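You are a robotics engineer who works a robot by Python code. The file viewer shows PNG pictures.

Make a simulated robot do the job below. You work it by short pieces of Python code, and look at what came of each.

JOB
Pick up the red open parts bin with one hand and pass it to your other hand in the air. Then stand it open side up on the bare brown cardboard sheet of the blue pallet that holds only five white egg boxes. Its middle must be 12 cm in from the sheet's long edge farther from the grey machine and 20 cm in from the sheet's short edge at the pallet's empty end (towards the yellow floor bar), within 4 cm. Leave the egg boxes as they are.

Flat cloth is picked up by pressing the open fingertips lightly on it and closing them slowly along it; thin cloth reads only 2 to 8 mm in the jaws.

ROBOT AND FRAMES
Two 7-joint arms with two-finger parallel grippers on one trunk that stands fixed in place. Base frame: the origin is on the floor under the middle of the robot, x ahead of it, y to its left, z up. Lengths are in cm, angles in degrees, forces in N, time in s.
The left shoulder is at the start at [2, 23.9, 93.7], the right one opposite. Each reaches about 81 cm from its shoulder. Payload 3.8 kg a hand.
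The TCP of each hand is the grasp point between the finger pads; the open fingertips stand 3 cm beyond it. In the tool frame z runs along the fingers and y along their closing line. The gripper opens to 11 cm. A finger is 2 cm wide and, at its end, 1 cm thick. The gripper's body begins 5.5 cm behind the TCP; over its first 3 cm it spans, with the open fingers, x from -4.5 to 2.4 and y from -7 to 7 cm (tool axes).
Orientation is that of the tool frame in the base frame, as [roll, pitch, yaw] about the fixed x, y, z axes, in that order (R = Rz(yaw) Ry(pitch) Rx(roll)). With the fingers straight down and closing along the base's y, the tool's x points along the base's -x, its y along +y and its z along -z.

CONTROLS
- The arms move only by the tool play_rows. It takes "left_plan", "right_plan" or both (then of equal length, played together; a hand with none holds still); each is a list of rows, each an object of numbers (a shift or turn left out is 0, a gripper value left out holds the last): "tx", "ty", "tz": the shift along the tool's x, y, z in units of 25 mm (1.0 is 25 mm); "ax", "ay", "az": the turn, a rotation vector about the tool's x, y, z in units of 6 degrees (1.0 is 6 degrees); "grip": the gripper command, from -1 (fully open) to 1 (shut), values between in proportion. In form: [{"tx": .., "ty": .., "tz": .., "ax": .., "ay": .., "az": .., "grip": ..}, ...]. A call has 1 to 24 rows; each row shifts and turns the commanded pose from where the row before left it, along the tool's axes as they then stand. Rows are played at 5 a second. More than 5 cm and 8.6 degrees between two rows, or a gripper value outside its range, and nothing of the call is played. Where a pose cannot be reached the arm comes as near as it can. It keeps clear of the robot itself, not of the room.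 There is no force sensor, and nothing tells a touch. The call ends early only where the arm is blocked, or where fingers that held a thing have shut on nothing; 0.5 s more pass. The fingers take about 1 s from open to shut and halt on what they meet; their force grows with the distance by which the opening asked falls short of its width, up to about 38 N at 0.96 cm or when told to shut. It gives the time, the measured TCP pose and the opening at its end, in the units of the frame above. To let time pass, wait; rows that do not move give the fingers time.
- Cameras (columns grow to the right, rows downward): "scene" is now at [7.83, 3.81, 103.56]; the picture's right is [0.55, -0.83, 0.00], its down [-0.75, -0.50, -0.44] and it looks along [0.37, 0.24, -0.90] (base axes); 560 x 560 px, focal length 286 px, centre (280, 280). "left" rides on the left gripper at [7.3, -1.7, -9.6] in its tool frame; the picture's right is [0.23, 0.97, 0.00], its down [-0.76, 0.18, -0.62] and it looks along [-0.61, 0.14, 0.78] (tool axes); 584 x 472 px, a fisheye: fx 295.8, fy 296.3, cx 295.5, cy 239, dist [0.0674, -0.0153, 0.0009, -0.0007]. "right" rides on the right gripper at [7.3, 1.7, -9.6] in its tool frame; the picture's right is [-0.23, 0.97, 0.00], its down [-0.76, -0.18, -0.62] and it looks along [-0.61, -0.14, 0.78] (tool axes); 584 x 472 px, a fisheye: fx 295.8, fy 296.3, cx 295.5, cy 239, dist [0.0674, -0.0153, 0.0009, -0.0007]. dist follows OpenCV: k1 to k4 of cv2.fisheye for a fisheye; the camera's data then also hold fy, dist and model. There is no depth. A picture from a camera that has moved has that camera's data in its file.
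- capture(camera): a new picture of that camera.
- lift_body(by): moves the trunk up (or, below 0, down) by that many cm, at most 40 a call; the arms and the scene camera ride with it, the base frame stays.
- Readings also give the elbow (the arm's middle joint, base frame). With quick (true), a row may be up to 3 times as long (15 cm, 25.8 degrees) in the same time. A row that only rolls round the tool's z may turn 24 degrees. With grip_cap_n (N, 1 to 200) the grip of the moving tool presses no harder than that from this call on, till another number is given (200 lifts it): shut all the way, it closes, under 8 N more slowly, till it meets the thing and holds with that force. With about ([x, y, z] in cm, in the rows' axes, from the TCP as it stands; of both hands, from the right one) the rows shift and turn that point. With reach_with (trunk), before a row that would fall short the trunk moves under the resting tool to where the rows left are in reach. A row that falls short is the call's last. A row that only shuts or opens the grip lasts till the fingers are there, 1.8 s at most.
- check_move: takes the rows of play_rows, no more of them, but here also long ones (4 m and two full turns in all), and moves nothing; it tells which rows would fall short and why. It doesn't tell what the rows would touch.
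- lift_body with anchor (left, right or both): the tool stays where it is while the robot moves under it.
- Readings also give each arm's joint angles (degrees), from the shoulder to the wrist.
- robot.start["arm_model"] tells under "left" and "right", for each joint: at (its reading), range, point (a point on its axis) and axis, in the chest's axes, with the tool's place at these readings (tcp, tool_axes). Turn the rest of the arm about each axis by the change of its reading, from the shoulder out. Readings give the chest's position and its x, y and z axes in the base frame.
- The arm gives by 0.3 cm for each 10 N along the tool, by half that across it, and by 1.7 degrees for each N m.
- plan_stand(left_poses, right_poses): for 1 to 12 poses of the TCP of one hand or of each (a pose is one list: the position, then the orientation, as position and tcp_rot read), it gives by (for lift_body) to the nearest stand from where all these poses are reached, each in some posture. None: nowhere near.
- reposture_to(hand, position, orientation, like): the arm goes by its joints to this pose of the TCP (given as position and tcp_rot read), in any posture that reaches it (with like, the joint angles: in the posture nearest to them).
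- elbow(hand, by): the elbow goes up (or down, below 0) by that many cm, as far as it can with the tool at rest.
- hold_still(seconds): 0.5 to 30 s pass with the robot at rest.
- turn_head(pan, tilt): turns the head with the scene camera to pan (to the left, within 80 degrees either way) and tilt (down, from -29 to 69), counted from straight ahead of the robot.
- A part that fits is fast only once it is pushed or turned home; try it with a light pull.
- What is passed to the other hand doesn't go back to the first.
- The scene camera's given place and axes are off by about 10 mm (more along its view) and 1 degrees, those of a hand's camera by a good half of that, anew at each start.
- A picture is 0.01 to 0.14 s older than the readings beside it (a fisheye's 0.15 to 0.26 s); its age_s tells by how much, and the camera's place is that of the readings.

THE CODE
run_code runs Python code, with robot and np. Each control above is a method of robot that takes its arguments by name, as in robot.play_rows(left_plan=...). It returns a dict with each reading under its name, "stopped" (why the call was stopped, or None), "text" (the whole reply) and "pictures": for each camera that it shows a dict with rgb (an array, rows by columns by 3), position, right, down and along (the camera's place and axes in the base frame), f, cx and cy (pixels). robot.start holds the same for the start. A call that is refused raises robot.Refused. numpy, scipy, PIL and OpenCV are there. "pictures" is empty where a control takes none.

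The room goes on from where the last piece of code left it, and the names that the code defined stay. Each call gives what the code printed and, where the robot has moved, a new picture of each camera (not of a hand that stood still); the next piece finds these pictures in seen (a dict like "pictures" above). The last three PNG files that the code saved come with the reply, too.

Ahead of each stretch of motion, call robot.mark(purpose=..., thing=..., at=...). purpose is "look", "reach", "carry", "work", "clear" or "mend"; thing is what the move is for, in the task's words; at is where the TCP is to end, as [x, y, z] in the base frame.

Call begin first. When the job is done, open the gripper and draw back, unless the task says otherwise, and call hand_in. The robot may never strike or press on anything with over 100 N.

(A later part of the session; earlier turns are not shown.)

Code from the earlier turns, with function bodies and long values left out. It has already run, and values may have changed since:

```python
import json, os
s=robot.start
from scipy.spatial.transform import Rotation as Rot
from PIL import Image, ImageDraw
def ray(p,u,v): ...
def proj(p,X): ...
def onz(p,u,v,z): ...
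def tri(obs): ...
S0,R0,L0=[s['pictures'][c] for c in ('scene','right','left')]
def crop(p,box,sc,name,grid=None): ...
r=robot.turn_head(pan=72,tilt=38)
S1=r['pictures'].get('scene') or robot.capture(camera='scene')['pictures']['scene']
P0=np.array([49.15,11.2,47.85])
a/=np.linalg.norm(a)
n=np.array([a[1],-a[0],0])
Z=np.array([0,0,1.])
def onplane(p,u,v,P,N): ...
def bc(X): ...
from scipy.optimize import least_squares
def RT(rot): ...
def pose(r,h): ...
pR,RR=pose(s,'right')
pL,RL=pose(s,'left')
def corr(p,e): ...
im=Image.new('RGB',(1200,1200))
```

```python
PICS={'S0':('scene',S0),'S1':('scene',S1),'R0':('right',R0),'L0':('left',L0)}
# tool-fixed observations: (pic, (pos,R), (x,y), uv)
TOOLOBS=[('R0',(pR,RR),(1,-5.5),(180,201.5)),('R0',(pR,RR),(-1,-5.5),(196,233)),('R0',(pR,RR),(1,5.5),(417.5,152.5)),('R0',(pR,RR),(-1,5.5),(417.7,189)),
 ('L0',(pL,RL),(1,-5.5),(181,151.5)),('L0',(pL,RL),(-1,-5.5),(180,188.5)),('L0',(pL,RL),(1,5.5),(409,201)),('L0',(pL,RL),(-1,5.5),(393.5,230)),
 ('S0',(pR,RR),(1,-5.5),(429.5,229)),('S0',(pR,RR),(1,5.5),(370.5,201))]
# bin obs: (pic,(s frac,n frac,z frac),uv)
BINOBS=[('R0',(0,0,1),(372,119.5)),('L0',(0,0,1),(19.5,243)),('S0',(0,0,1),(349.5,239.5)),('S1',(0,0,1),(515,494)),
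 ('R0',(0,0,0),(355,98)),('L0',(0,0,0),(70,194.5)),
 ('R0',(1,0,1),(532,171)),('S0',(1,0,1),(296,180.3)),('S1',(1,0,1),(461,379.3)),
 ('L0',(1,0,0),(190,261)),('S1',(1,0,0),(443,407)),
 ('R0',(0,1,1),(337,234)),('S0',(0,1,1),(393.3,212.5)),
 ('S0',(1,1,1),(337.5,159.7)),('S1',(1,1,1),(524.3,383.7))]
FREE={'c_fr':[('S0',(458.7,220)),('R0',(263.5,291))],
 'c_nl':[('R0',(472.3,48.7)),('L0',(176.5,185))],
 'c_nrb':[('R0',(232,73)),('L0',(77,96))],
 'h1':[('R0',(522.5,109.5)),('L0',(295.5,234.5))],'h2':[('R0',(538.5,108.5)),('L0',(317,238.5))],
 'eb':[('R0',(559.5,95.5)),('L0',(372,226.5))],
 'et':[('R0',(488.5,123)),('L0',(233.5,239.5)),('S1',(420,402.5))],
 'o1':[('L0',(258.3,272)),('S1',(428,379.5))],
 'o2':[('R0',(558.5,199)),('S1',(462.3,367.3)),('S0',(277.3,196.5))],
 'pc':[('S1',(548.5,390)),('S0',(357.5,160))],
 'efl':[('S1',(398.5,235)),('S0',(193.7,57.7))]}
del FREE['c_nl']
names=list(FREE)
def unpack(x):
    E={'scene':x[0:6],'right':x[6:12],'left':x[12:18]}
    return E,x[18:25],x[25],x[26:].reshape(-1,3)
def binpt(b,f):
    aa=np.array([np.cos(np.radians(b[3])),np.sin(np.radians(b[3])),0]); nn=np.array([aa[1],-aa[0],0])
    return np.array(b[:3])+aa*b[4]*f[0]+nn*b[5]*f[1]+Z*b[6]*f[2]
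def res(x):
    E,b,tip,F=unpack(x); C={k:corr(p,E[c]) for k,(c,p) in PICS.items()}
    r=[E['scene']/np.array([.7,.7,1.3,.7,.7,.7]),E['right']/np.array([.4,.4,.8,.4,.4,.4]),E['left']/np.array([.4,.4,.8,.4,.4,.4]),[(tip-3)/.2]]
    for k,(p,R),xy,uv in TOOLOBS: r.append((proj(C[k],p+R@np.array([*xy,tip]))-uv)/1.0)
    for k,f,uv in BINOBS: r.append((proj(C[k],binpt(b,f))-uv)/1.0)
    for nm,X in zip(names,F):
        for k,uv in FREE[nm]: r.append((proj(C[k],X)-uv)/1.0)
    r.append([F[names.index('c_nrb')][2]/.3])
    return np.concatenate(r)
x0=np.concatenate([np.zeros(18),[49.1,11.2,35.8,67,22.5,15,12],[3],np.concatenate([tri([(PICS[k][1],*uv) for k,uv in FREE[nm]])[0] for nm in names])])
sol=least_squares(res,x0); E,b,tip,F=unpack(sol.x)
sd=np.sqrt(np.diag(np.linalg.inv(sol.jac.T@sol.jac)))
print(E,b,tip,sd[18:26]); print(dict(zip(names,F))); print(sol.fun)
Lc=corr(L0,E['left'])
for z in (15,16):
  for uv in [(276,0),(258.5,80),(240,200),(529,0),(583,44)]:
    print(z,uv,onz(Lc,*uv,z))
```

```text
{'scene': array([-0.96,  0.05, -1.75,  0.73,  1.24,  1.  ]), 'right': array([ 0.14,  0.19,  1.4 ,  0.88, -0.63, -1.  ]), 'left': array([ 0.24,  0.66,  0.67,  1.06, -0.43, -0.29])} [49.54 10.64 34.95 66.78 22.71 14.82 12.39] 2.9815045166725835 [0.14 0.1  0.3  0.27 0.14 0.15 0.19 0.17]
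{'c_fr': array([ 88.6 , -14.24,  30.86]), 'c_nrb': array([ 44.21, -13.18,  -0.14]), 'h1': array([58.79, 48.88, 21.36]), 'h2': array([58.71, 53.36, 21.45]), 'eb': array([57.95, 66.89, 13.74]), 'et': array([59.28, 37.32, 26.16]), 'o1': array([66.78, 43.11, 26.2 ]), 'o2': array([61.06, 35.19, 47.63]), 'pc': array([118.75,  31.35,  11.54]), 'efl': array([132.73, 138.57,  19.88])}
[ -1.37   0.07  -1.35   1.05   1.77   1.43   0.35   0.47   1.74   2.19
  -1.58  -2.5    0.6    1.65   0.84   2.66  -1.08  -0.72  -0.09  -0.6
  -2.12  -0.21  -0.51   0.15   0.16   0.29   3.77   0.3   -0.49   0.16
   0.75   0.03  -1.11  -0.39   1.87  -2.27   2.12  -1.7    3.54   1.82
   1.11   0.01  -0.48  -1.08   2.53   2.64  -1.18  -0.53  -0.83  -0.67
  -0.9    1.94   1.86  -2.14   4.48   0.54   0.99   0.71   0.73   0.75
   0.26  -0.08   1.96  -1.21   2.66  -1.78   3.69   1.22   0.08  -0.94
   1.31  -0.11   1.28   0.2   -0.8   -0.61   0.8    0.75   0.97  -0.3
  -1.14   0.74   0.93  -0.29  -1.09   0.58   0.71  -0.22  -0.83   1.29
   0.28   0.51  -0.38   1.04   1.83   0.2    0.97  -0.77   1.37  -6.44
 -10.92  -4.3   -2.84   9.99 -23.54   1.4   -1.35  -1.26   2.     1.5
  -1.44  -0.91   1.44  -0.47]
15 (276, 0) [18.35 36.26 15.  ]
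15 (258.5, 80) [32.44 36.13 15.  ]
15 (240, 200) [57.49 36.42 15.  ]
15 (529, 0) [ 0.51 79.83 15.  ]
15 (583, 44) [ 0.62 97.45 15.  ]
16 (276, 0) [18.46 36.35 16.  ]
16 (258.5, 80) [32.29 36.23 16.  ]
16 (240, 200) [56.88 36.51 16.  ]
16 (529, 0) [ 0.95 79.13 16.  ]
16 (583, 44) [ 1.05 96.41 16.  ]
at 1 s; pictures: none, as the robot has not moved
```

```python
FREE['o2']=[('S1',(462.3,367.3)),('S0',(277.3,196.5))]
FREE['o1']=[('L0',(258.3,272)),('S1',(428,379.5)),('R0',(510.5,153))]
def res2(x):
    E,b,tip,F=unpack(x); f=dict(zip(names,F))
    return np.concatenate([res(x),[(f['c_fr'][2]-b[2])/.1,(f['o1'][2]-f['o2'][2])/.1,(f['o1'][2]-f['efl'][2])/.2]])
sol=least_squares(res2,x0,loss='soft_l1',f_scale=1.5); E,b,tip,F=unpack(sol.x)
sd=np.sqrt(np.diag(np.linalg.inv(sol.jac.T@sol.jac)))
print(E,b,tip,sd[18:26]); print(dict(zip(names,F))); print(sol.fun)
Lc=corr(L0,E['left'])
for z in (14.5,):
  for uv in [(276,0),(258.5,80),(240,200),(529,0),(583,44)]:
    print(z,uv,onz(Lc,*uv,z))
AM=s['arm_model']
def fk(h,q,chest):
    m=AM[h]; R=np.eye(3); t=np.zeros(3); pts=[]
    for i in range(7):
        ax=np.array(m['axis'][i]); ax/=np.linalg.norm(ax); pt=np.array(m['point'][i])
        pts.append(R@pt+t+chest)
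        Ri=Rot.from_rotvec(ax*np.radians(q[i]-m['at'][i])).as_matrix()
        t=t+R@(pt-Ri@pt); R=R@Ri
    return R@np.array(m['tcp'])+t+chest, R@np.array(m['tool_axes']).T, pts
def toolR(adeg,tilt,xs):
    # fingers lean by tilt toward +a; tool x toward xs*a
    aa=np.array([np.cos(np.radians(adeg)),np.sin(np.radians(adeg)),0]); t=np.radians(tilt)
    z=np.sin(t)*aa-np.cos(t)*Z; x=xs*(np.cos(t)*aa+np.sin(t)*Z)
    return np.array([x,np.cross(z,x),z]).T
def eul(R): return [float(v) for v in Rot.from_matrix(R).as_euler('xyz',degrees=True)]
for sT in (5,6,7):
  for th in (30,38,45):
    G=binpt(b,(sT/b[4],0.01,1))-1.3*Z
    rr=robot.plan_stand(right_poses=[[*map(float,G),*eul(toolR(b[3],th,-1))]])
    print(sT,th,G,rr['text'][:200].replace('\n',' | '))
```

```text
{'scene': array([-0.36,  0.39, -1.44,  0.4 ,  0.76,  0.05]), 'right': array([-0.03,  0.16,  1.3 ,  0.55, -0.16, -0.17]), 'left': array([ 0.14,  0.49,  0.6 ,  0.2 , -0.11, -0.13])} [49.79 10.8  35.14 66.78 22.83 14.6  12.19] 2.924493705476908 [0.16 0.12 0.35 0.3  0.16 0.16 0.23 0.19]
{'c_fr': array([ 84.05, -12.3 ,  35.14]), 'c_nrb': array([ 44.79, -12.27,  -0.07]), 'h1': array([59.31, 49.3 , 22.08]), 'h2': array([59.24, 53.77, 22.19]), 'eb': array([58.6 , 67.37, 14.65]), 'et': array([59.74, 37.61, 26.62]), 'o1': array([66.6 , 43.28, 27.11]), 'o2': array([72.35, 45.68, 27.11]), 'pc': array([114.35,  31.27,  14.89]), 'efl': array([118.53, 126.75,  27.11])}
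[ -0.52   0.56  -1.11   0.57   1.09   0.07  -0.07   0.41   1.62   1.38
  -0.39  -0.42   0.35   1.23   0.75   0.5   -0.28  -0.32  -0.38  -0.16
  -0.7    0.55   0.59  -0.37  -1.07  -0.03   2.14   0.12  -0.26   0.12
   0.87   0.14  -1.46  -0.42   1.16  -0.57   0.17  -0.28   0.5    0.95
   1.22   0.52  -0.06  -0.09  -0.64   0.46  -0.41  -2.15  -0.9   -1.71
  -0.88  -0.03  -0.47  -0.48   0.17   0.33   0.51   1.14   0.14   0.26
  -0.72   0.58  -0.15   0.14   0.48  -0.01   0.23   0.62   0.77  -0.33
  -0.68  -0.47  -0.12   0.2   -0.26  -0.38   0.23   0.16   0.21  -0.07
  -0.24   0.08   0.1   -0.03  -0.12  -0.15  -0.18   0.06   0.21   0.06
  -0.44   0.32  -0.07   1.2   -0.03  -0.3    0.09  -0.94  -0.19  -0.19
   0.28 -26.23   1.11   2.1  -12.47  -0.17   0.15   0.16  -0.23   0.49
  -0.08  -0.38   0.21  -0.23  -0.04  -0.01   0.01]
14.5 (276, 0) [18.9  36.59 14.5 ]
14.5 (258.5, 80) [33.11 36.47 14.5 ]
14.5 (240, 200) [58.61 36.76 14.5 ]
14.5 (529, 0) [ 0.82 80.53 14.5 ]
14.5 (583, 44) [ 0.84 98.48 14.5 ]
5 30 [51.9  15.34 46.03] by: None
5 38 [51.9  15.34 46.03] by: None
5 45 [51.9  15.34 46.03] by: None
6 30 [52.29 16.26 46.03] by: None
6 38 [52.29 16.26 46.03] by: None
6 45 [52.29 16.26 46.03] by: None
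7 30 [52.69 17.18 46.03] by: None
7 38 [52.69 17.18 46.03] by: None
7 45 [52.69 17.18 46.03] by: None
at 1 s; pictures: scene
```

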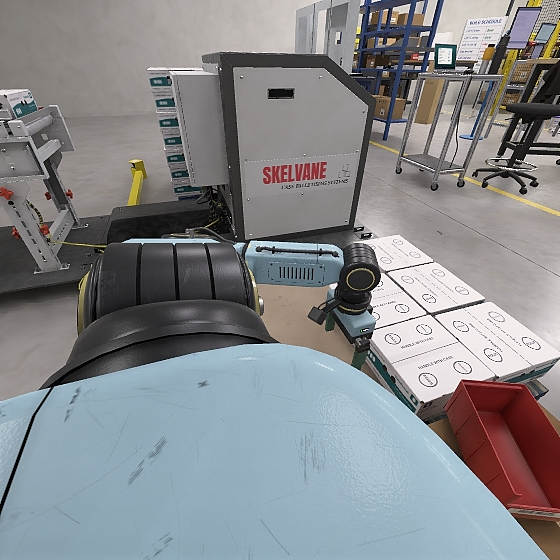

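```python
FREE['o2']=[('S1',(462.3,367.3)),('S0',(297.7,172.3)),('R0',(558.5,199))]
FREE['o1']=[('L0',(258.3,272)),('S1',(428,379.5)),('R0',(510.5,153)),('S0',(277.3,196.5))]
sol=least_squares(res2,sol.x,loss='soft_l1',f_scale=1.5); E,b,tip,F=unpack(sol.x)
print(E,b,tip,np.abs(sol.fun).max()); print(dict(zip(names,F)))
def ik(h,p,R,q0,chest,w=0.002):
    rg=np.array(AM[h]['range'])
    def f(q):
        pp,RR_,_=fk(h,q,chest)
        return np.concatenate([pp-p,np.degrees(Rot.from_matrix(RR_@R.T).as_rotvec())*.4,w*(q-q0)])
    so=least_squares(f,np.clip(q0,rg[:,0]+.1,rg[:,1]-.1),bounds=(rg[:,0],rg[:,1]))
    return so.x,np.linalg.norm(so.fun[:3]),np.linalg.norm(so.fun[3:6])/.4
def row(p0,R0_,p1,R1,grip=None):
    t=R0_.T@(p1-p0)/2.5; w=np.degrees(Rot.from_matrix(R0_.T@R1).as_rotvec())/6
    d=dict(zip(('tx','ty','tz','ax','ay','az'),map(float,[*t,*w])))
    if grip is not None: d['grip']=float(grip)
    return d
qR=np.array(s['right_joint angles']); qL=np.array(s['left_joint angles'])
for sT,th in [(3,45),(4,45),(5,45),(5,38),(6,45)]:
    G=binpt(b,(sT/b[4],0.01,1))-1.3*Z; RG=toolR(b[3],th,-1)
    print(sT,th,G,ik('right',G,RG,qR,np.array([0,0,90.4])),np.linalg.norm(G-19*RG[:,2]-np.array([2,-23.88,90.4])))
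    print(robot.check_move(right_plan=[row(pR,RR,G,RG)])['text'])
```

```text
{'scene': array([-0.08,  0.53, -1.6 ,  0.4 ,  0.48, -0.19]), 'right': array([-0.03,  0.13,  1.32,  0.46, -0.16, -0.07]), 'left': array([ 0.16,  0.44,  0.61,  0.02, -0.17, -0.13])} [49.84 10.79 35.24 66.9  22.86 14.52 12.11] 2.9501069070693857 53.1896965322054
{'c_fr': array([ 83.91, -12.17,  35.24]), 'c_nrb': array([ 44.91, -12.23,  -0.04]), 'h1': array([59.43, 49.28, 22.14]), 'h2': array([59.38, 53.76, 22.25]), 'eb': array([58.77, 67.36, 14.71]), 'et': array([59.82, 37.6 , 26.68]), 'o1': array([66.4 , 43.11, 27.59]), 'o2': array([79.15, 43.87, 27.62]), 'pc': array([112.25,  31.23,  16.59]), 'efl': array([117.3 , 126.68,  27.59])}
3 45 [51.15 13.49 46.05] (array([  72.82,   -7.37, -132.28,   53.51,  -90.19,    2.6 , -172.  ]), np.float64(0.7596258067948317), np.float64(2.8501370708028375)) 59.21513155688827
right hand would fall short: row 1 (row 1: joint 7 at its end (1 is at the shoulder); short by 3.2 cm and 10.0 degrees; another posture of the arm reaches the last pose; with reach_with the robot looks for a place from which the rows are in reach)
4 45 [51.54 14.41 46.05] (array([  72.13,   -8.79, -131.83,   51.4 ,  -90.16,    3.27, -172.  ]), np.float64(0.9555883243169297), np.float64(3.449972608236157)) 59.898932552235394
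right hand would fall short: row 1 (row 1: joint 7 at its end (1 is at the shoulder); short by 3.7 cm and 12.0 degrees; another posture of the arm reaches the last pose; with reach_with the robot looks for a place from which the rows are in reach)
5 45 [51.93 15.33 46.05] (array([  71.44,  -10.23, -131.44,   49.25,  -90.13,    3.91, -172.  ]), np.float64(1.1748291990490356), np.float64(4.066724369487059)) 60.59152116010048
right hand would fall short: row 1 (row 1: joint 7 at its end (1 is at the shoulder); short by 4.1 cm and 13.0 degrees; no clear posture reaches the last pose from here; with reach_with the robot looks for a place from which the rows are in reach)
5 38 [51.93 15.33 46.05] (array([  72.43,  -11.44, -129.59,   49.06,  -90.1 ,   12.74, -172.  ]), np.float64(1.4451298301043043), np.float64(4.976086791370555)) 61.060673367355605
right hand would fall short: row 1 (row 1: joint 7 at its end (1 is at the shoulder); short by 4.6 cm and 13.0 degrees; no clear posture reaches the last pose from here; with reach_with the robot looks for a place from which the rows are in reach)
6 45 [52.33 16.25 46.05] (array([  70.75,  -11.68, -131.08,   47.09,  -90.11,    4.51, -172.  ]), np.float64(1.4204774967161795), np.float64(4.696880020027543)) 61.292599488784646
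right hand would fall short: row 1 (row 1: joint 7 at its end (1 is at the shoulder); short by 4.7 cm and 14.0 degrees; no clear posture reaches the last pose from here; with reach_with the robot looks for a place from which the rows are in reach)
at 1 s; pictures: scene
```

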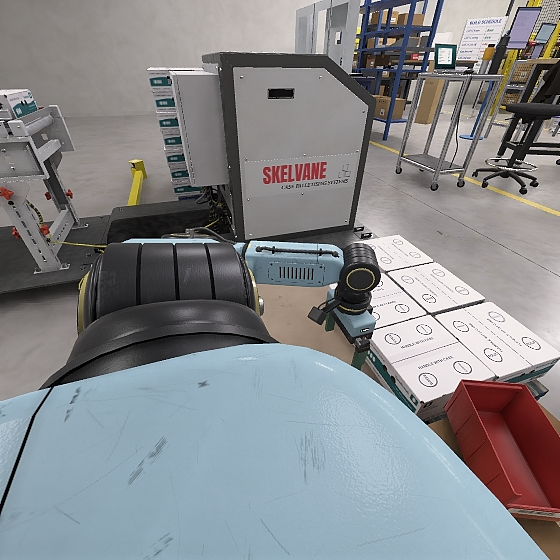

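```python
FREE['o2']=[('S1',(462.3,367.3)),('S0',(297.7,172.3))]
FREE['o1']=[('L0',(258.3,272)),('S1',(428,379.5)),('R0',(510.5,153)),('S0',(277.3,196.5))]
sol=least_squares(res2,sol.x,loss='soft_l1',f_scale=1.5); E,b,tip,F=unpack(sol.x)
print(E,b,tip,sol.fun[-36:]); print(dict(zip(names,F)))
for sT in (3.5,4,4.5,5):
  for th in (35,42,50):
   for dp in (1.3,):
    G=binpt(b,(sT/b[4],0.01,1))-dp*Z; RG=toolR(b[3],th,1)
    print(sT,th,dp,ik('right',G,RG,np.array([70,-5,-110,50,-90,10,-10.]),np.array([0,0,90.4]))[0],round(np.linalg.norm(G-19*RG[:,2]-np.array([2,-23.88,90.4])),1),robot.plan_stand(right_poses=[[*map(float,G),*eul(RG)]])['text'])
    print('   ',robot.check_move(right_plan=[row(pR,RR,G,RG)])['text'][:230])
```

```text
{'scene': array([-0.32,  0.48, -1.48,  0.4 ,  0.72, -0.09]), 'right': array([-0.03,  0.14,  1.31,  0.49, -0.15, -0.15]), 'left': array([ 0.15,  0.47,  0.61,  0.13, -0.15, -0.15])} [49.82 10.78 35.19 66.82 22.83 14.56 12.16] 2.937534769571285 [-0.03 -0.12 -0.15 -0.18  0.06  0.21  0.08 -0.42  0.31 -0.06  1.14  0.
 -0.39  0.13 -0.83 -0.09 -0.31  0.43 -0.62  0.04 -0.13  0.08  0.11 -0.13
 -0.35  0.31  0.33 -0.48  0.26  0.   -0.22  0.08 -0.19 -0.03 -0.    0.  ]
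{'c_fr': array([ 84.03, -12.26,  35.19]), 'c_nrb': array([ 44.86, -12.28,  -0.06]), 'h1': array([59.36, 49.28, 22.1 ]), 'h2': array([59.29, 53.76, 22.21]), 'eb': array([58.66, 67.35, 14.66]), 'et': array([59.78, 37.59, 26.64]), 'o1': array([66.68, 43.25, 27.12]), 'o2': array([81.04, 43.31, 27.12]), 'pc': array([113.08,  31.09,  16.03]), 'efl': array([118.29, 126.91,  27.12])}
3.5 35 1.3 [  64.41   -9.32 -109.08   40.26  -82.74   27.99  -21.56] 60.3 by: None
    every row is in reach
3.5 42 1.3 [  62.29   -5.73 -106.57   44.17  -82.57   20.99  -25.05] 59.7 by: None
    every row is in reach
3.5 50 1.3 [ 56.88  -2.55 -98.01  45.79 -80.01  16.26 -37.49] 59.4 by: None
    every row is in reach
4 35 1.3 [  63.66  -10.73 -107.81   37.52  -82.     28.82  -23.81] 60.6 by: None
    every row is in reach
4 42 1.3 [  61.59   -6.98 -105.23   41.85  -81.73   21.84  -27.3 ] 60.0 by: None
    every row is in reach
4 50 1.3 [ 56.31  -3.82 -96.6   43.67 -79.18  17.12 -39.72] 59.8 by: None
    every row is in reach
4.5 35 1.3 [  62.87  -12.3  -106.43   34.45  -81.23   29.69  -26.31] 61.0 by: None
    right hand would fall short: row 1 (row 1: the arm would meet the robot's body; short by 1.2 cm and 6.0 degrees; no clear posture reaches the last pose from here; with reach_with the robot looks for a place from which the rows are
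4.5 42 1.3 [  60.89   -8.34 -103.81   39.33  -80.87   22.72  -29.7 ] 60.4 by: None
    every row is in reach
4.5 50 1.3 [ 55.77  -5.19 -95.13  41.39 -78.32  18.   -42.07] 60.1 by: None
    every row is in reach
5 35 1.3 [  62.03  -14.11 -104.85   30.9   -80.39   30.63  -29.2 ] 61.3 by: None
    right hand would fall short: row 1 (row 1: the arm would meet the robot's body; short by 1.8 cm and 9.0 degrees; no clear posture reaches the last pose from here; with reach_with the robot looks for a place from which the rows are
5 42 1.3 [  60.18   -9.83 -102.3    36.56  -79.96   23.63  -32.31] 60.7 by: None
    right hand would fall short: row 1 (row 1: the arm would meet the robot's body; short by 0.7 cm and 4.0 degrees; no clear posture reaches the last pose from here; with reach_with the robot looks for a place from which the rows are
5 50 1.3 [ 55.24  -6.66 -93.61  38.92 -77.41  18.89 -44.59] 60.4 by: None
    every row is in reach
at 1 s; pictures: scene
```

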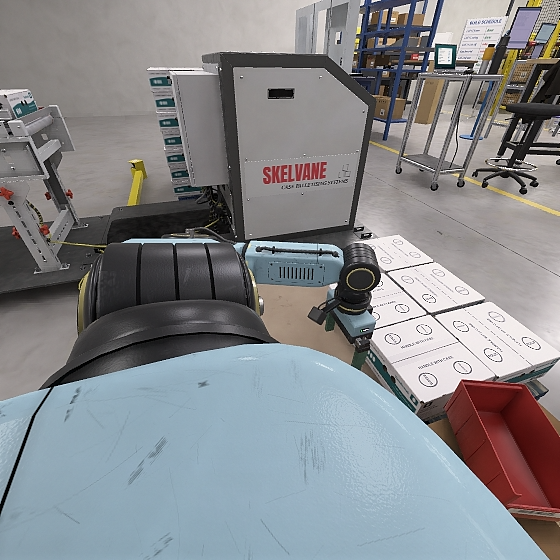

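```python
robot.mark(purpose="look",thing="red open parts bin",at=[46.73,3.62,68.14])
r=robot.turn_head(pan=20,tilt=40)
robot.mark(purpose="reach",thing="red open parts bin",at=[51.8,15.0,46.0])
r=robot.lift_body(by=-3.0)
print(r['text'])
p1,R1=pose(r,'right')
for sT in (4.5,5,5.5,6):
  for th in (38,42,46,50):
    G=binpt(b,(sT/b[4],0.01,1))-1.4*Z; RG=toolR(b[3],th,1)
    print(sT,th,robot.check_move(right_plan=[row(p1,R1,G-8*RG[:,2],RG),row(G-8*RG[:,2],RG,G,RG)])['text'][:130])
```

```text
time_s: 4.1
left_position: [30.72, 42.74, 57.19]
left_tcp_rot: [180.0, 0.0, 180.0]
left_gripper_width: 11.03
left_joint angles: [-9.4, 64.9, -1.4, 117.4, 62.8, -91.6, 25.3]
left_elbow: [2.74, 53.06, 76.37]
right_position: [46.7, 3.52, 65.22]
right_tcp_rot: [-180.0, 0.0, -180.0]
right_gripper_width: 10.99
right_joint angles: [73.6, 3.6, -78.1, 74.7, -108.7, 95.7, -111.5]
right_elbow: [33.09, -23.23, 82.39]
trunk travel left (down, up): [-0.3, 56.7]
chest position: [0.1, 0.03, 90.75]
chest axes: [[1.0, 0.0, 0.0], [0.0, 1.0, 0.0], [0.0, 0.0, 1.0]]
head pan, tilt: [19.9, 40.0]
4.5 38 every row is in reach
4.5 42 every row is in reach
4.5 46 every row is in reach
4.5 50 every row is in reach
5 38 every row is in reach
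5 42 every row is in reach
5 46 every row is in reach
5 50 every row is in reach
5.5 38 every row is in reach
5.5 42 every row is in reach
5.5 46 every row is in reach
5.5 50 every row is in reach
6 38 every row is in reach
6 42 every row is in reach
6 46 every row is in reach
6 50 every row is in reach
at 4 s; pictures: scene, right, left
```

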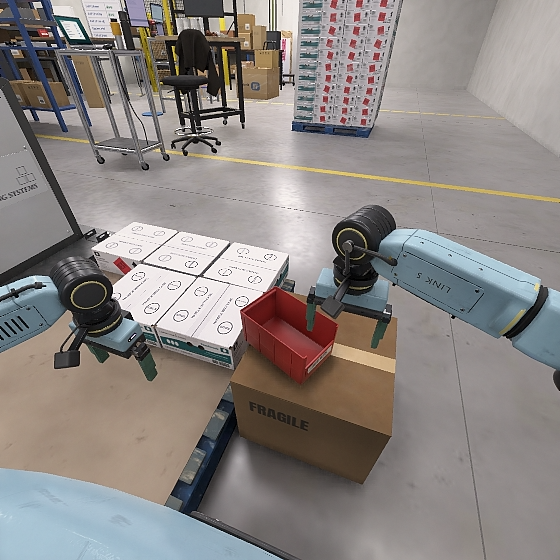

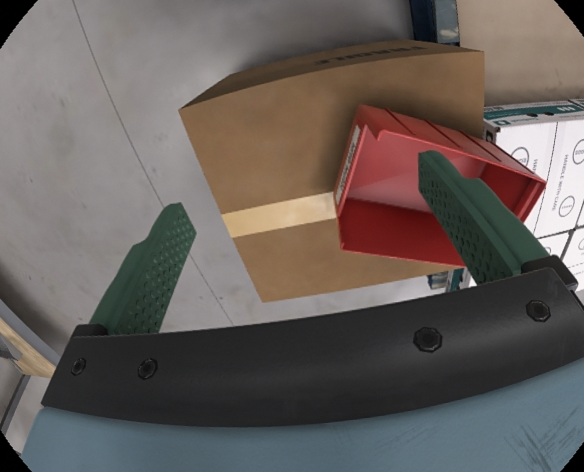

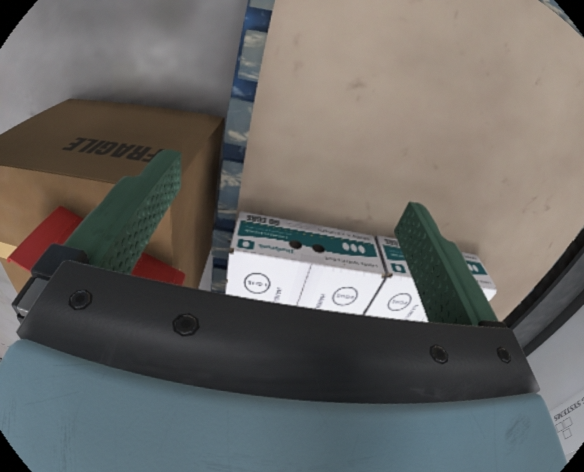

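```python
S2,R2,L2=seen['scene'],seen['right'],seen['left']
from scipy.special import comb
def ease(n,ramp=0.25):
    t=(np.arange(n)+.5)/n; v=np.minimum(1,np.minimum(t,1-t)/ramp+.12)
    return np.cumsum(v)/v.sum()
def bez(P,u):
    k=len(P)-1; return sum(comb(k,i)*u**i*(1-u)**(k-i)*np.array(P[i],float) for i in range(k+1))
def path(P,Ra,Rb,n,ru=(0,1),ramp=.25):
    uu=np.linspace(0,1,300); pts=np.array([bez(P,u) for u in uu]); d=np.r_[0,np.cumsum(np.linalg.norm(np.diff(pts,axis=0),axis=1))]+uu*1e-6
    w=Rot.from_matrix(Ra.T@Rb).as_rotvec(); out=[(np.array(P[0],float),Ra)]
    for e in ease(n,ramp):
        f=np.clip((e-ru[0])/(ru[1]-ru[0]),0,1)
        out.append((bez(P,np.interp(e*d[-1],d,uu)),Ra@Rot.from_rotvec(w*f).as_matrix()))
    return out
def rows(ps,grip=None):
    n=len(ps)-1
    g=[None]*n if grip is None else (np.linspace(grip[0],grip[1],n+1)[1:] if isinstance(grip,tuple) else (grip if isinstance(grip,list) else [grip]*n))
    return [row(*ps[i],*ps[i+1],g[i]) for i in range(n)]
def mx(rs): return max(np.linalg.norm([q['tx'],q['ty'],q['tz']])*2.5 for q in rs),max(np.linalg.norm([q['ax'],q['ay'],q['az']])*6 for q in rs)
def gv(w): return 1-2*w/11.0
def fl(v): return [round(float(x),2) for x in v]
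G=binpt(b,(5.2/b[4],0.01,1))-1.4*Z; RG=toolR(b[3],41,1)
PRE=G-7*RG[:,2]
rs=rows(path([p1,PRE-4*RG[:,2],PRE],R1,RG,19,ramp=.2),(-1,gv(5.0)))
print(mx(rs)); c=robot.check_move(right_plan=rs)['text']; print(c)
if c.startswith('every'):
    robot.mark(purpose="reach",thing="red open parts bin",at=fl(G))
    r=robot.play_rows(right_plan=rs); print(r['text'],r['stopped']); print(PRE,eul(RG))
```

```text
(np.float64(1.0191910632957535), np.float64(7.328497650471325))
every row is in reach
time_s: 8.4
left_position: [30.67, 42.72, 57.1]
left_tcp_rot: [180.0, 0.0, 180.0]
left_gripper_width: 11.03
left_joint angles: [-9.5, 64.9, -1.5, 117.4, 62.7, -91.5, 25.2]
left_elbow: [2.55, 52.86, 77.1]
right_position: [50.29, 11.45, 51.21]
right_tcp_rot: [-180.0, -41.3, 66.5]
right_gripper_width: 5.01
right_joint angles: [43.1, 1.4, -60.1, 65.0, -129.5, 49.9, -20.8]
right_elbow: [24.77, -22.21, 68.58]
right joints allow a turn about the tool's z of: [150.0, -170.0]
trunk travel left (down, up): [-0.3, 56.7]
chest position: [0.1, 0.03, 90.72]
chest axes: [[1.0, 0.0, 0.0], [0.0, 1.0, 0.0], [0.0, 0.0, 1.0]]
head pan, tilt: [19.9, 40.0] None
[50.19 11.29 51.23] [180.0, -41.0, 66.81997795400407]
at 8 s; pictures: scene, right
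```

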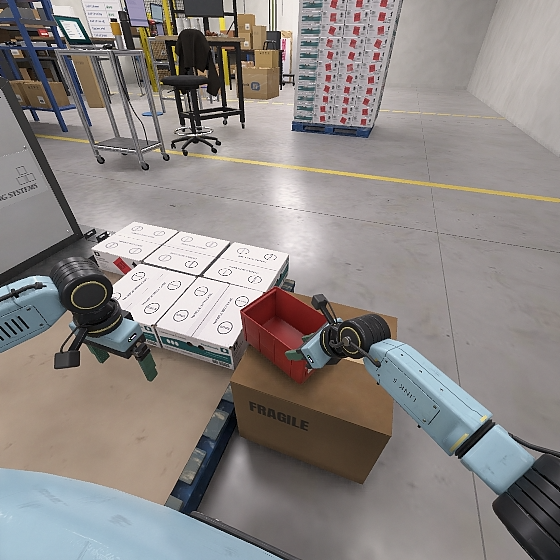

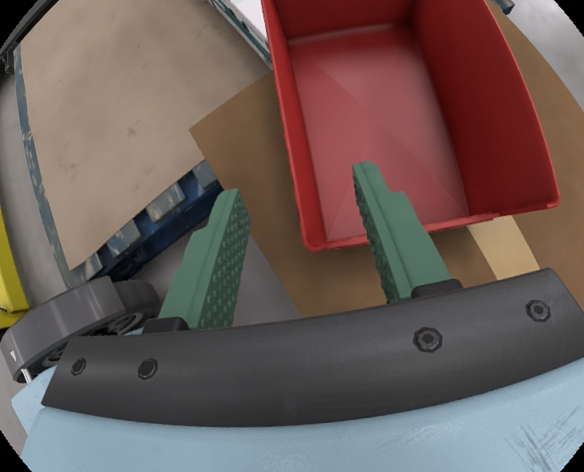

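```python
S3,R3=seen['scene'],seen['right']; r3=r
def overlay(p,cam,segs,box,sc,name):
    q=corr(p,E[cam]); im=crop(p,box,sc,name,20); d=ImageDraw.Draw(im)
    for A,B in segs:
        pts=[(proj(q,A+(B-A)*t)-np.array(box[:2])+.5)*sc for t in np.linspace(0,1,25)]
        d.line([tuple(x) for x in pts],fill='cyan')
    im.save(name)
def boxsegs(fn):
    sg=[]
    for i in (0,1):
        for j in (0,1):
            sg+=[(fn((0,i,j)),fn((1,i,j))),(fn((i,0,j)),fn((i,1,j))),(fn((i,j,0)),fn((i,j,1)))]
    return sg
overlay(R3,'right',boxsegs(lambda f:binpt(b,f)),(230,0,584,280),3,'a.png')
overlay(S2,'scene',boxsegs(lambda f:binpt(b,f)),(220,270,360,400),7,'b.png')
crop(R3,(0,20,230,320),4,'c.png',10)
Rc=corr(R3,E['right'])
for uv in [(69.5,269.5),(20,45),(32,130),(140,211),(203,160)]: print(uv,onz(Rc,*uv,14.7))
```

```text
(69.5, 269.5) [-0.04 38.47 14.7 ]
(20, 45) [  0.41 131.65  14.7 ]
(32, 130) [ 1.14 82.42 14.7 ]
(140, 211) [24.08 37.09 14.7 ]
(203, 160) [40.14 37.02 14.7 ]
at 8 s; pictures: a.png, b.png, c.png
```

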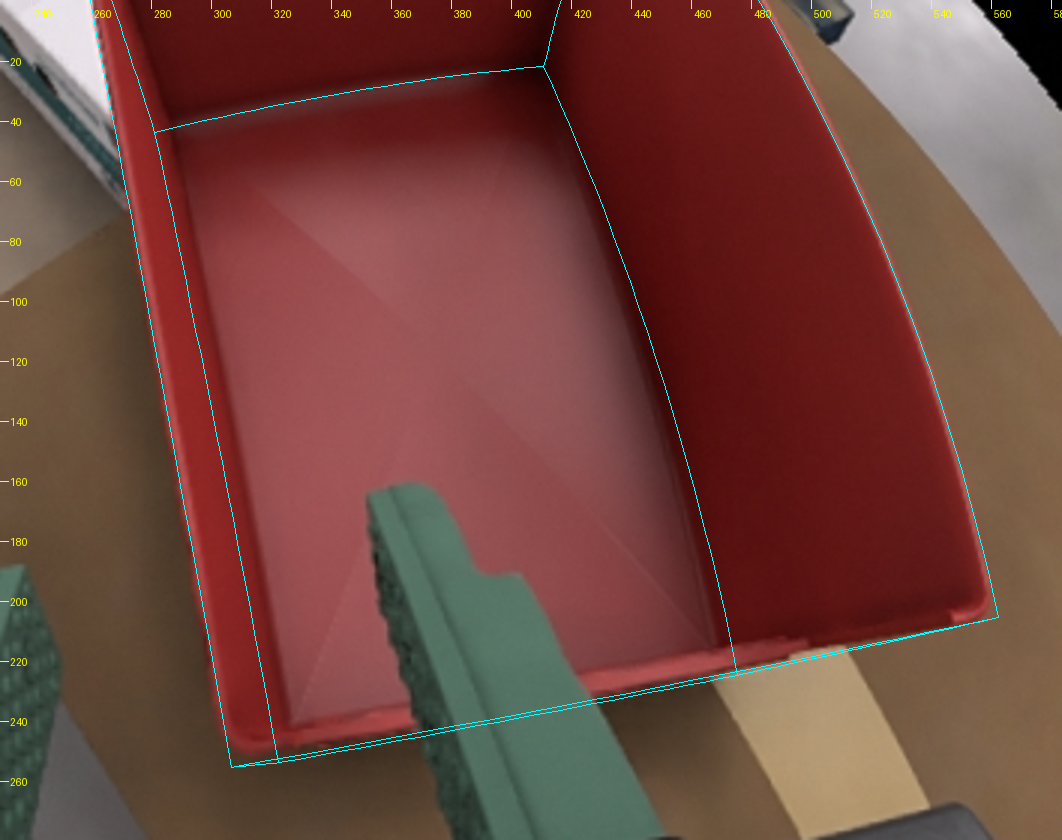

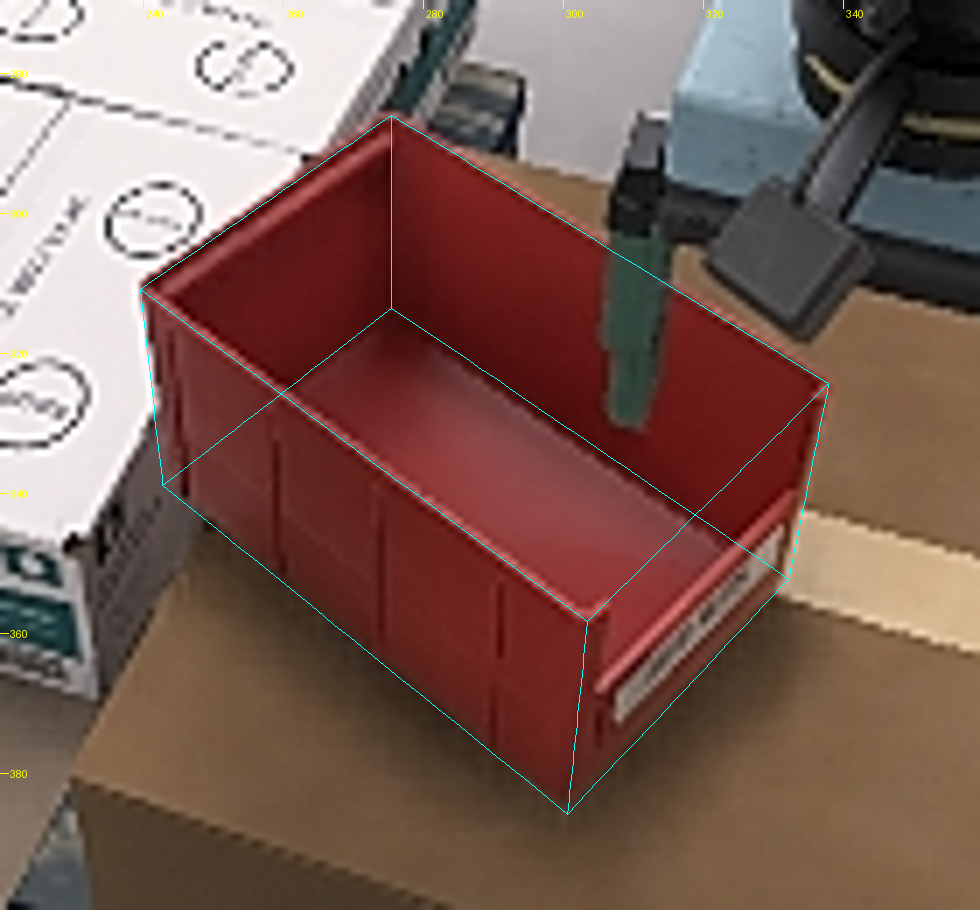

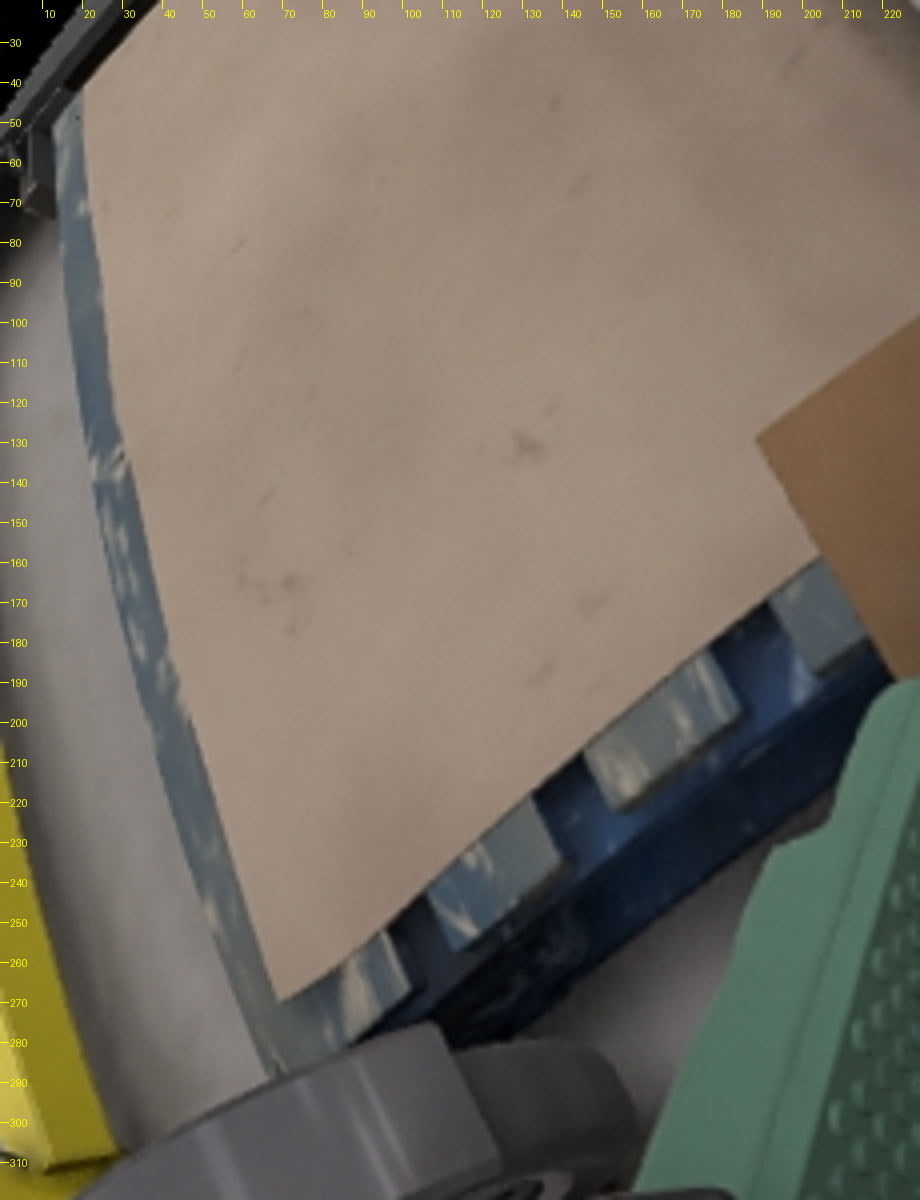

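```python
def binframe(b):
    aa=np.array([np.cos(np.radians(b[3])),np.sin(np.radians(b[3])),0]); return binpt(b,(0,0,1)),aa,np.array([aa[1],-aa[0],0])
P0,a,n=binframe(b)
S2c=corr(S2,E['scene'])
for uv in [(291,353),(274,338.5),(258.7,332),(243.5,315)]: print(bc(onplane(S2c,*uv,P0,n)))
S1c=corr(S1,E['scene'])
for uv in [(500,472),(485.3,439.5),(472,414),(461.5,389.5)]: print(bc(onplane(S1c,*uv,P0,n)))
R0c=corr(R0,E['right'])
for uv in [(403,123.5),(449,137.5),(487,150),(519,162)]: print(bc(onplane(R0c,*uv,P0,n)))
p1,R1=pose(r,'right')
for sT,th,dp in [(5.9,38,1.4),(6.1,38,1.4),(6.2,36,1.5),(6.5,38,1.5)]:
    G=P0+sT*a+0.2*n-dp*Z; RG=toolR(b[3],th,1)
    rs=rows(path([p1,G],R1,RG,7))
    print(sT,th,robot.check_move(right_plan=rs)['text'][:150])
crop(R2,(340,90,480,180),8,'a.png',10)
```

```text
[ 3.82 -0.   -1.5 ]
[ 9.61 -0.   -0.81]
[15.34 -0.   -2.91]
[21.24 -0.   -0.51]
[ 3.84  0.   -1.38]
[ 9.72  0.   -1.28]
[15.37  0.   -1.79]
[21.22  0.   -1.52]
[ 4.24 -0.   -2.48]
[10.21  0.   -2.09]
[16.14 -0.   -2.12]
[21.94 -0.   -2.  ]
5.9 38 every row is in reach
6.1 38 every row is in reach
6.2 36 right hand would fall short: row 7 (row 7: the arm would meet the robot's body; short by 0.5 cm and 0.0 degrees; no clear posture reaches the last pos
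6.5 38 right hand would fall short: row 7 (row 7: the arm would meet the robot's body; short by 0.5 cm and 0.0 degrees; no clear posture reaches the last pos
at 8 s; pictures: scene, a.png
```

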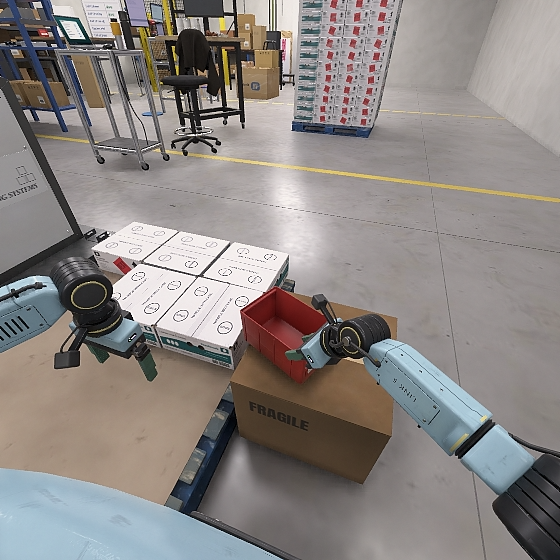

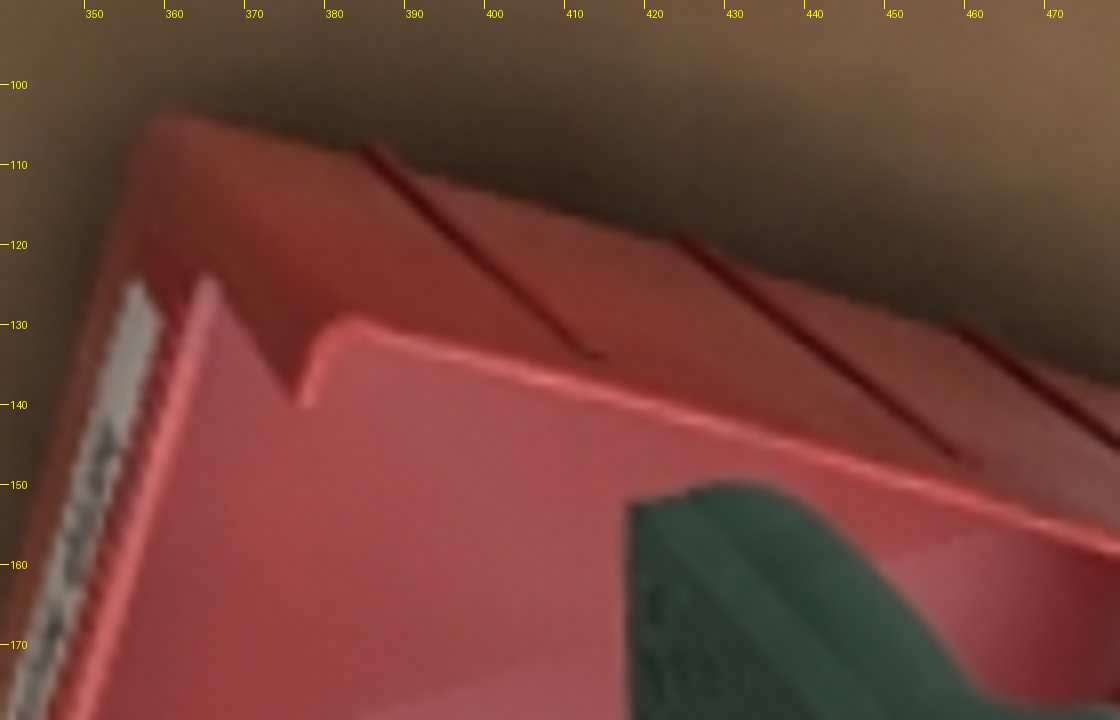

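```python
G=P0+5.8*a+0.2*n-1.3*Z; RG=toolR(b[3],40,1)
rs=rows(path([p1,G],R1,RG,7),(gv(5),gv(3.4)))
c=robot.check_move(right_plan=rs)['text']; print(c)
robot.mark(purpose="reach",thing="red open parts bin",at=fl(G))
r=robot.play_rows(right_plan=rs); print(r['stopped'],r['right_position'],r['right_tcp_rot'],G)
if r['stopped'] is None and np.linalg.norm(np.array(r['right_position'])-G)<0.6:
    r=robot.play_rows(right_plan=[{'grip':1.0}])
print(r['text'])
```

```text
every row is in reach
None [52.19, 15.82, 46.05] [-179.9, -39.7, 67.0] [52.28 16.04 46.05]
time_s: 11.2
left_position: [30.66, 42.72, 57.11]
left_tcp_rot: [180.0, 0.0, 180.0]
left_gripper_width: 11.03
left_joint angles: [-9.5, 64.9, -1.5, 117.4, 62.7, -91.5, 25.2]
left_elbow: [2.55, 52.86, 77.1]
right_position: [52.26, 15.94, 46.18]
right_tcp_rot: [179.1, -39.7, 67.7]
right_gripper_width: 0.26
right_joint angles: [48.5, -16.1, -58.9, 28.8, -120.1, 38.3, -40.3]
right_elbow: [25.62, -12.5, 72.0]
right joints allow a turn about the tool's z of: [40.0, -130.0]
trunk travel left (down, up): [-0.3, 56.7]
chest position: [0.07, 0.03, 90.72]
chest axes: [[1.0, 0.0, 0.0003], [0.0, 1.0, 0.0], [-0.0003, 0.0, 1.0]]
head pan, tilt: [19.9, 40.0]
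at 11 s; pictures: scene, right
```

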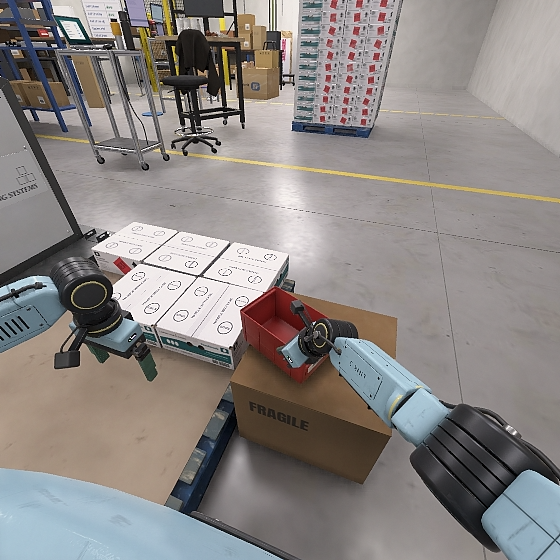

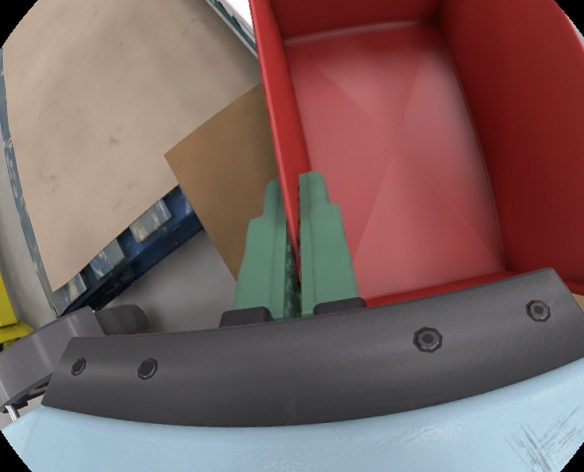

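```python
R4=seen['right']; r4=r
p1,R1=pose(r,'right')
UP=p1+np.array([-1.2,-0.8,6.0])
rs=rows(path([p1,p1+3*Z,UP],R1,R1,6))
print(robot.check_move(right_plan=rs)['text'])
robot.mark(purpose="carry",thing="red open parts bin",at=[41,9,56])
r=robot.play_rows(right_plan=rs); print(r['text'],r['stopped'])
```

```text
every row is in reach
time_s: 13.0
left_position: [30.68, 42.72, 57.09]
left_tcp_rot: [180.0, 0.0, 180.0]
left_gripper_width: 11.03
left_joint angles: [-9.5, 64.9, -1.5, 117.4, 62.8, -91.5, 25.2]
left_elbow: [2.55, 52.86, 77.1]
right_position: [51.1, 15.1, 51.87]
right_tcp_rot: [-179.7, -39.6, 67.0]
right_gripper_width: 0.28
right_joint angles: [47.7, -5.7, -62.2, 55.6, -128.2, 49.7, -20.7]
right_elbow: [26.5, -18.18, 70.21]
right joints allow a turn about the tool's z of: [110.0, -160.0]
trunk travel left (down, up): [-0.3, 56.7]
chest position: [0.12, 0.03, 90.71]
chest axes: [[1.0, 0.0, -0.0002], [0.0, 1.0, 0.0], [0.0002, 0.0, 1.0]]
head pan, tilt: [19.9, 40.0] None
at 13 s; pictures: scene, right
```

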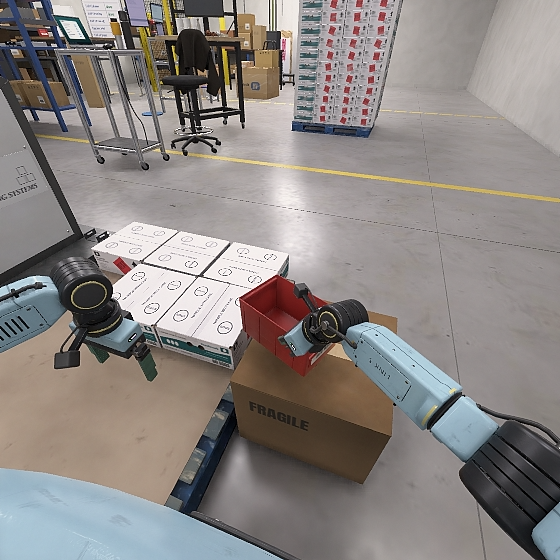

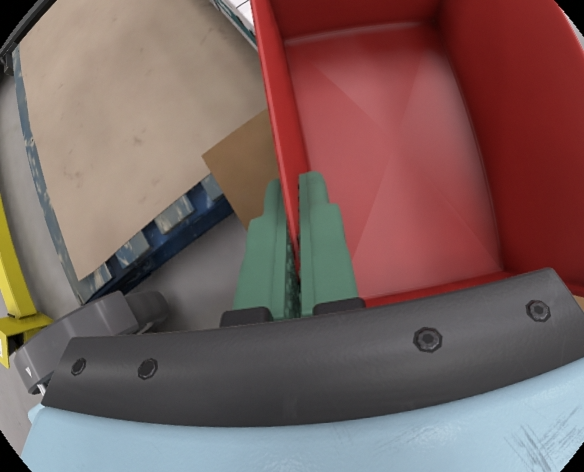

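```python
S5,R5=seen['scene'],seen['right']; r5=r
def dirv(d): return np.array([np.cos(np.radians(d)),np.sin(np.radians(d)),0])
pr,Rr=pose(r,'right'); pl,Rl=pose(r,'left')
ch=np.array(r['chest position'])
for H,ad,tl in [((40,7,56),90,-15),((40,7,56),100,-18),((38,9,56),105,-18),((40,7,56),90,-22)]:
    H=np.array(H,float); aa=dirv(ad); RH=toolR(ad,40,1)
    GL=H+(12.9-5.8)*aa-0.8*Z; RGL=toolR(ad,tl,1); PL=GL-7*RGL[:,2]
    RB=H-13*RH[:,2]; RP=toolR(180,tl,1); T=np.array([19.3,41.6,24.8]); TU=np.array([21,44,50.])
    lp=[(pl,Rl),(PL,RGL),(GL,RGL),(GL,RGL),(TU,RP),(T,RP)]
    rp=[(pr,Rr),(H,RH),(H,RH),(RB,RH),(RB,RH),(RB,RH)]
    print(H,ad,tl,robot.check_move(left_plan=rows(lp),right_plan=rows(rp))['text'])
    q=np.array(r['left_joint angles'])
    for p_,R_ in lp[1:]:
        q=ik('left',p_,R_,q,ch)[0]; print('   L',q,fk('left',q,ch)[2][3])
    q=ik('right',H,RH,np.array(r['right_joint angles']),ch)[0]; print('   R',q,fk('right',q,ch)[2][3])
```

```text
[40.  7. 56.] 90 -15 every row is in reach
   L [  34.7    33.05  -37.    112.54   61.27 -104.2   -37.93] [20.   40.   69.04]
   L [ 30.14  30.72 -41.69 106.53  54.23 -95.74 -41.54] [18.45 38.68 66.98]
   L [ 30.14  30.72 -41.69 106.53  54.23 -95.73 -41.54] [18.45 38.68 66.98]
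   L [-29.77  13.41  35.64 126.76  32.98 -91.82 -18.38] [-11.16  33.07  62.64]
   L [-20.94   6.44  24.71  77.09  25.94 -48.52 -35.02] [-6.76 28.76 59.95]
   R [  42.94   17.05  -64.78   93.61 -115.14   62.65  -30.48] [ 24.58 -30.74  68.43]
[40.  7. 56.] 100 -18 every row is in reach
   L [  29.83   35.54  -34.4   118.33   60.33 -100.69  -27.55] [17.78 41.29 68.32]
   L [ 25.83  32.42 -39.58 111.39  52.68 -92.4  -31.33] [16.47 39.6  66.29]
   L [ 25.83  32.42 -39.58 111.39  52.68 -92.4  -31.33] [16.47 39.6  66.29]
   L [-33.45  15.29  34.92 127.19  35.72 -85.85 -16.33] [-12.74  34.05  63.79]
   L [-22.68   7.93  22.62  76.95  29.85 -44.23 -35.21] [-7.61 29.49 60.34]
   R [  44.27   15.07  -63.47   88.44 -107.66   67.07  -44.15] [ 25.28 -29.68  68.85]
[38.  9. 56.] 105 -18 every row is in reach
   L [ 24.44  40.32 -31.56 125.47  60.34 -99.39 -21.55] [15.   43.59 68.46]
   L [ 20.55  36.82 -37.3  118.19  51.73 -91.31 -25.5 ] [13.76 41.79 66.36]
   L [ 20.55  36.82 -37.3  118.19  51.73 -91.31 -25.5 ] [13.76 41.79 66.36]
   L [-35.75  18.54  33.3  127.19  37.14 -83.36 -12.94] [-13.42  35.7   64.87]
   L [-23.56  10.18  19.54  76.95  30.57 -42.92 -31.96] [-7.93 30.58 60.66]
   R [  44.53   12.49  -65.17   88.05 -107.05   68.38  -46.26] [ 25.49 -28.2   68.73]
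[40.  7. 56.] 90 -22 every row is in reach
   L [ 30.62  35.18 -32.14 112.17  65.66 -99.06 -42.12] [18.16 41.2  68.53]
   L [ 26.73  31.5  -37.17 106.26  58.38 -91.47 -45.43] [17.01 39.23 66.38]
   L [ 26.73  31.5  -37.17 106.26  58.38 -91.47 -45.43] [17.01 39.23 66.38]
   L [-32.03   9.45  38.43 127.53  35.55 -84.13 -22.85] [-12.61  31.02  62.77]
   L [-22.18   4.22  27.98  76.4   33.87 -42.07 -44.78] [-7.55 27.67 60.04]
   R [  42.94   17.05  -64.78   93.61 -115.14   62.65  -30.48] [ 24.58 -30.74  68.43]
at 13 s; pictures: scene
```

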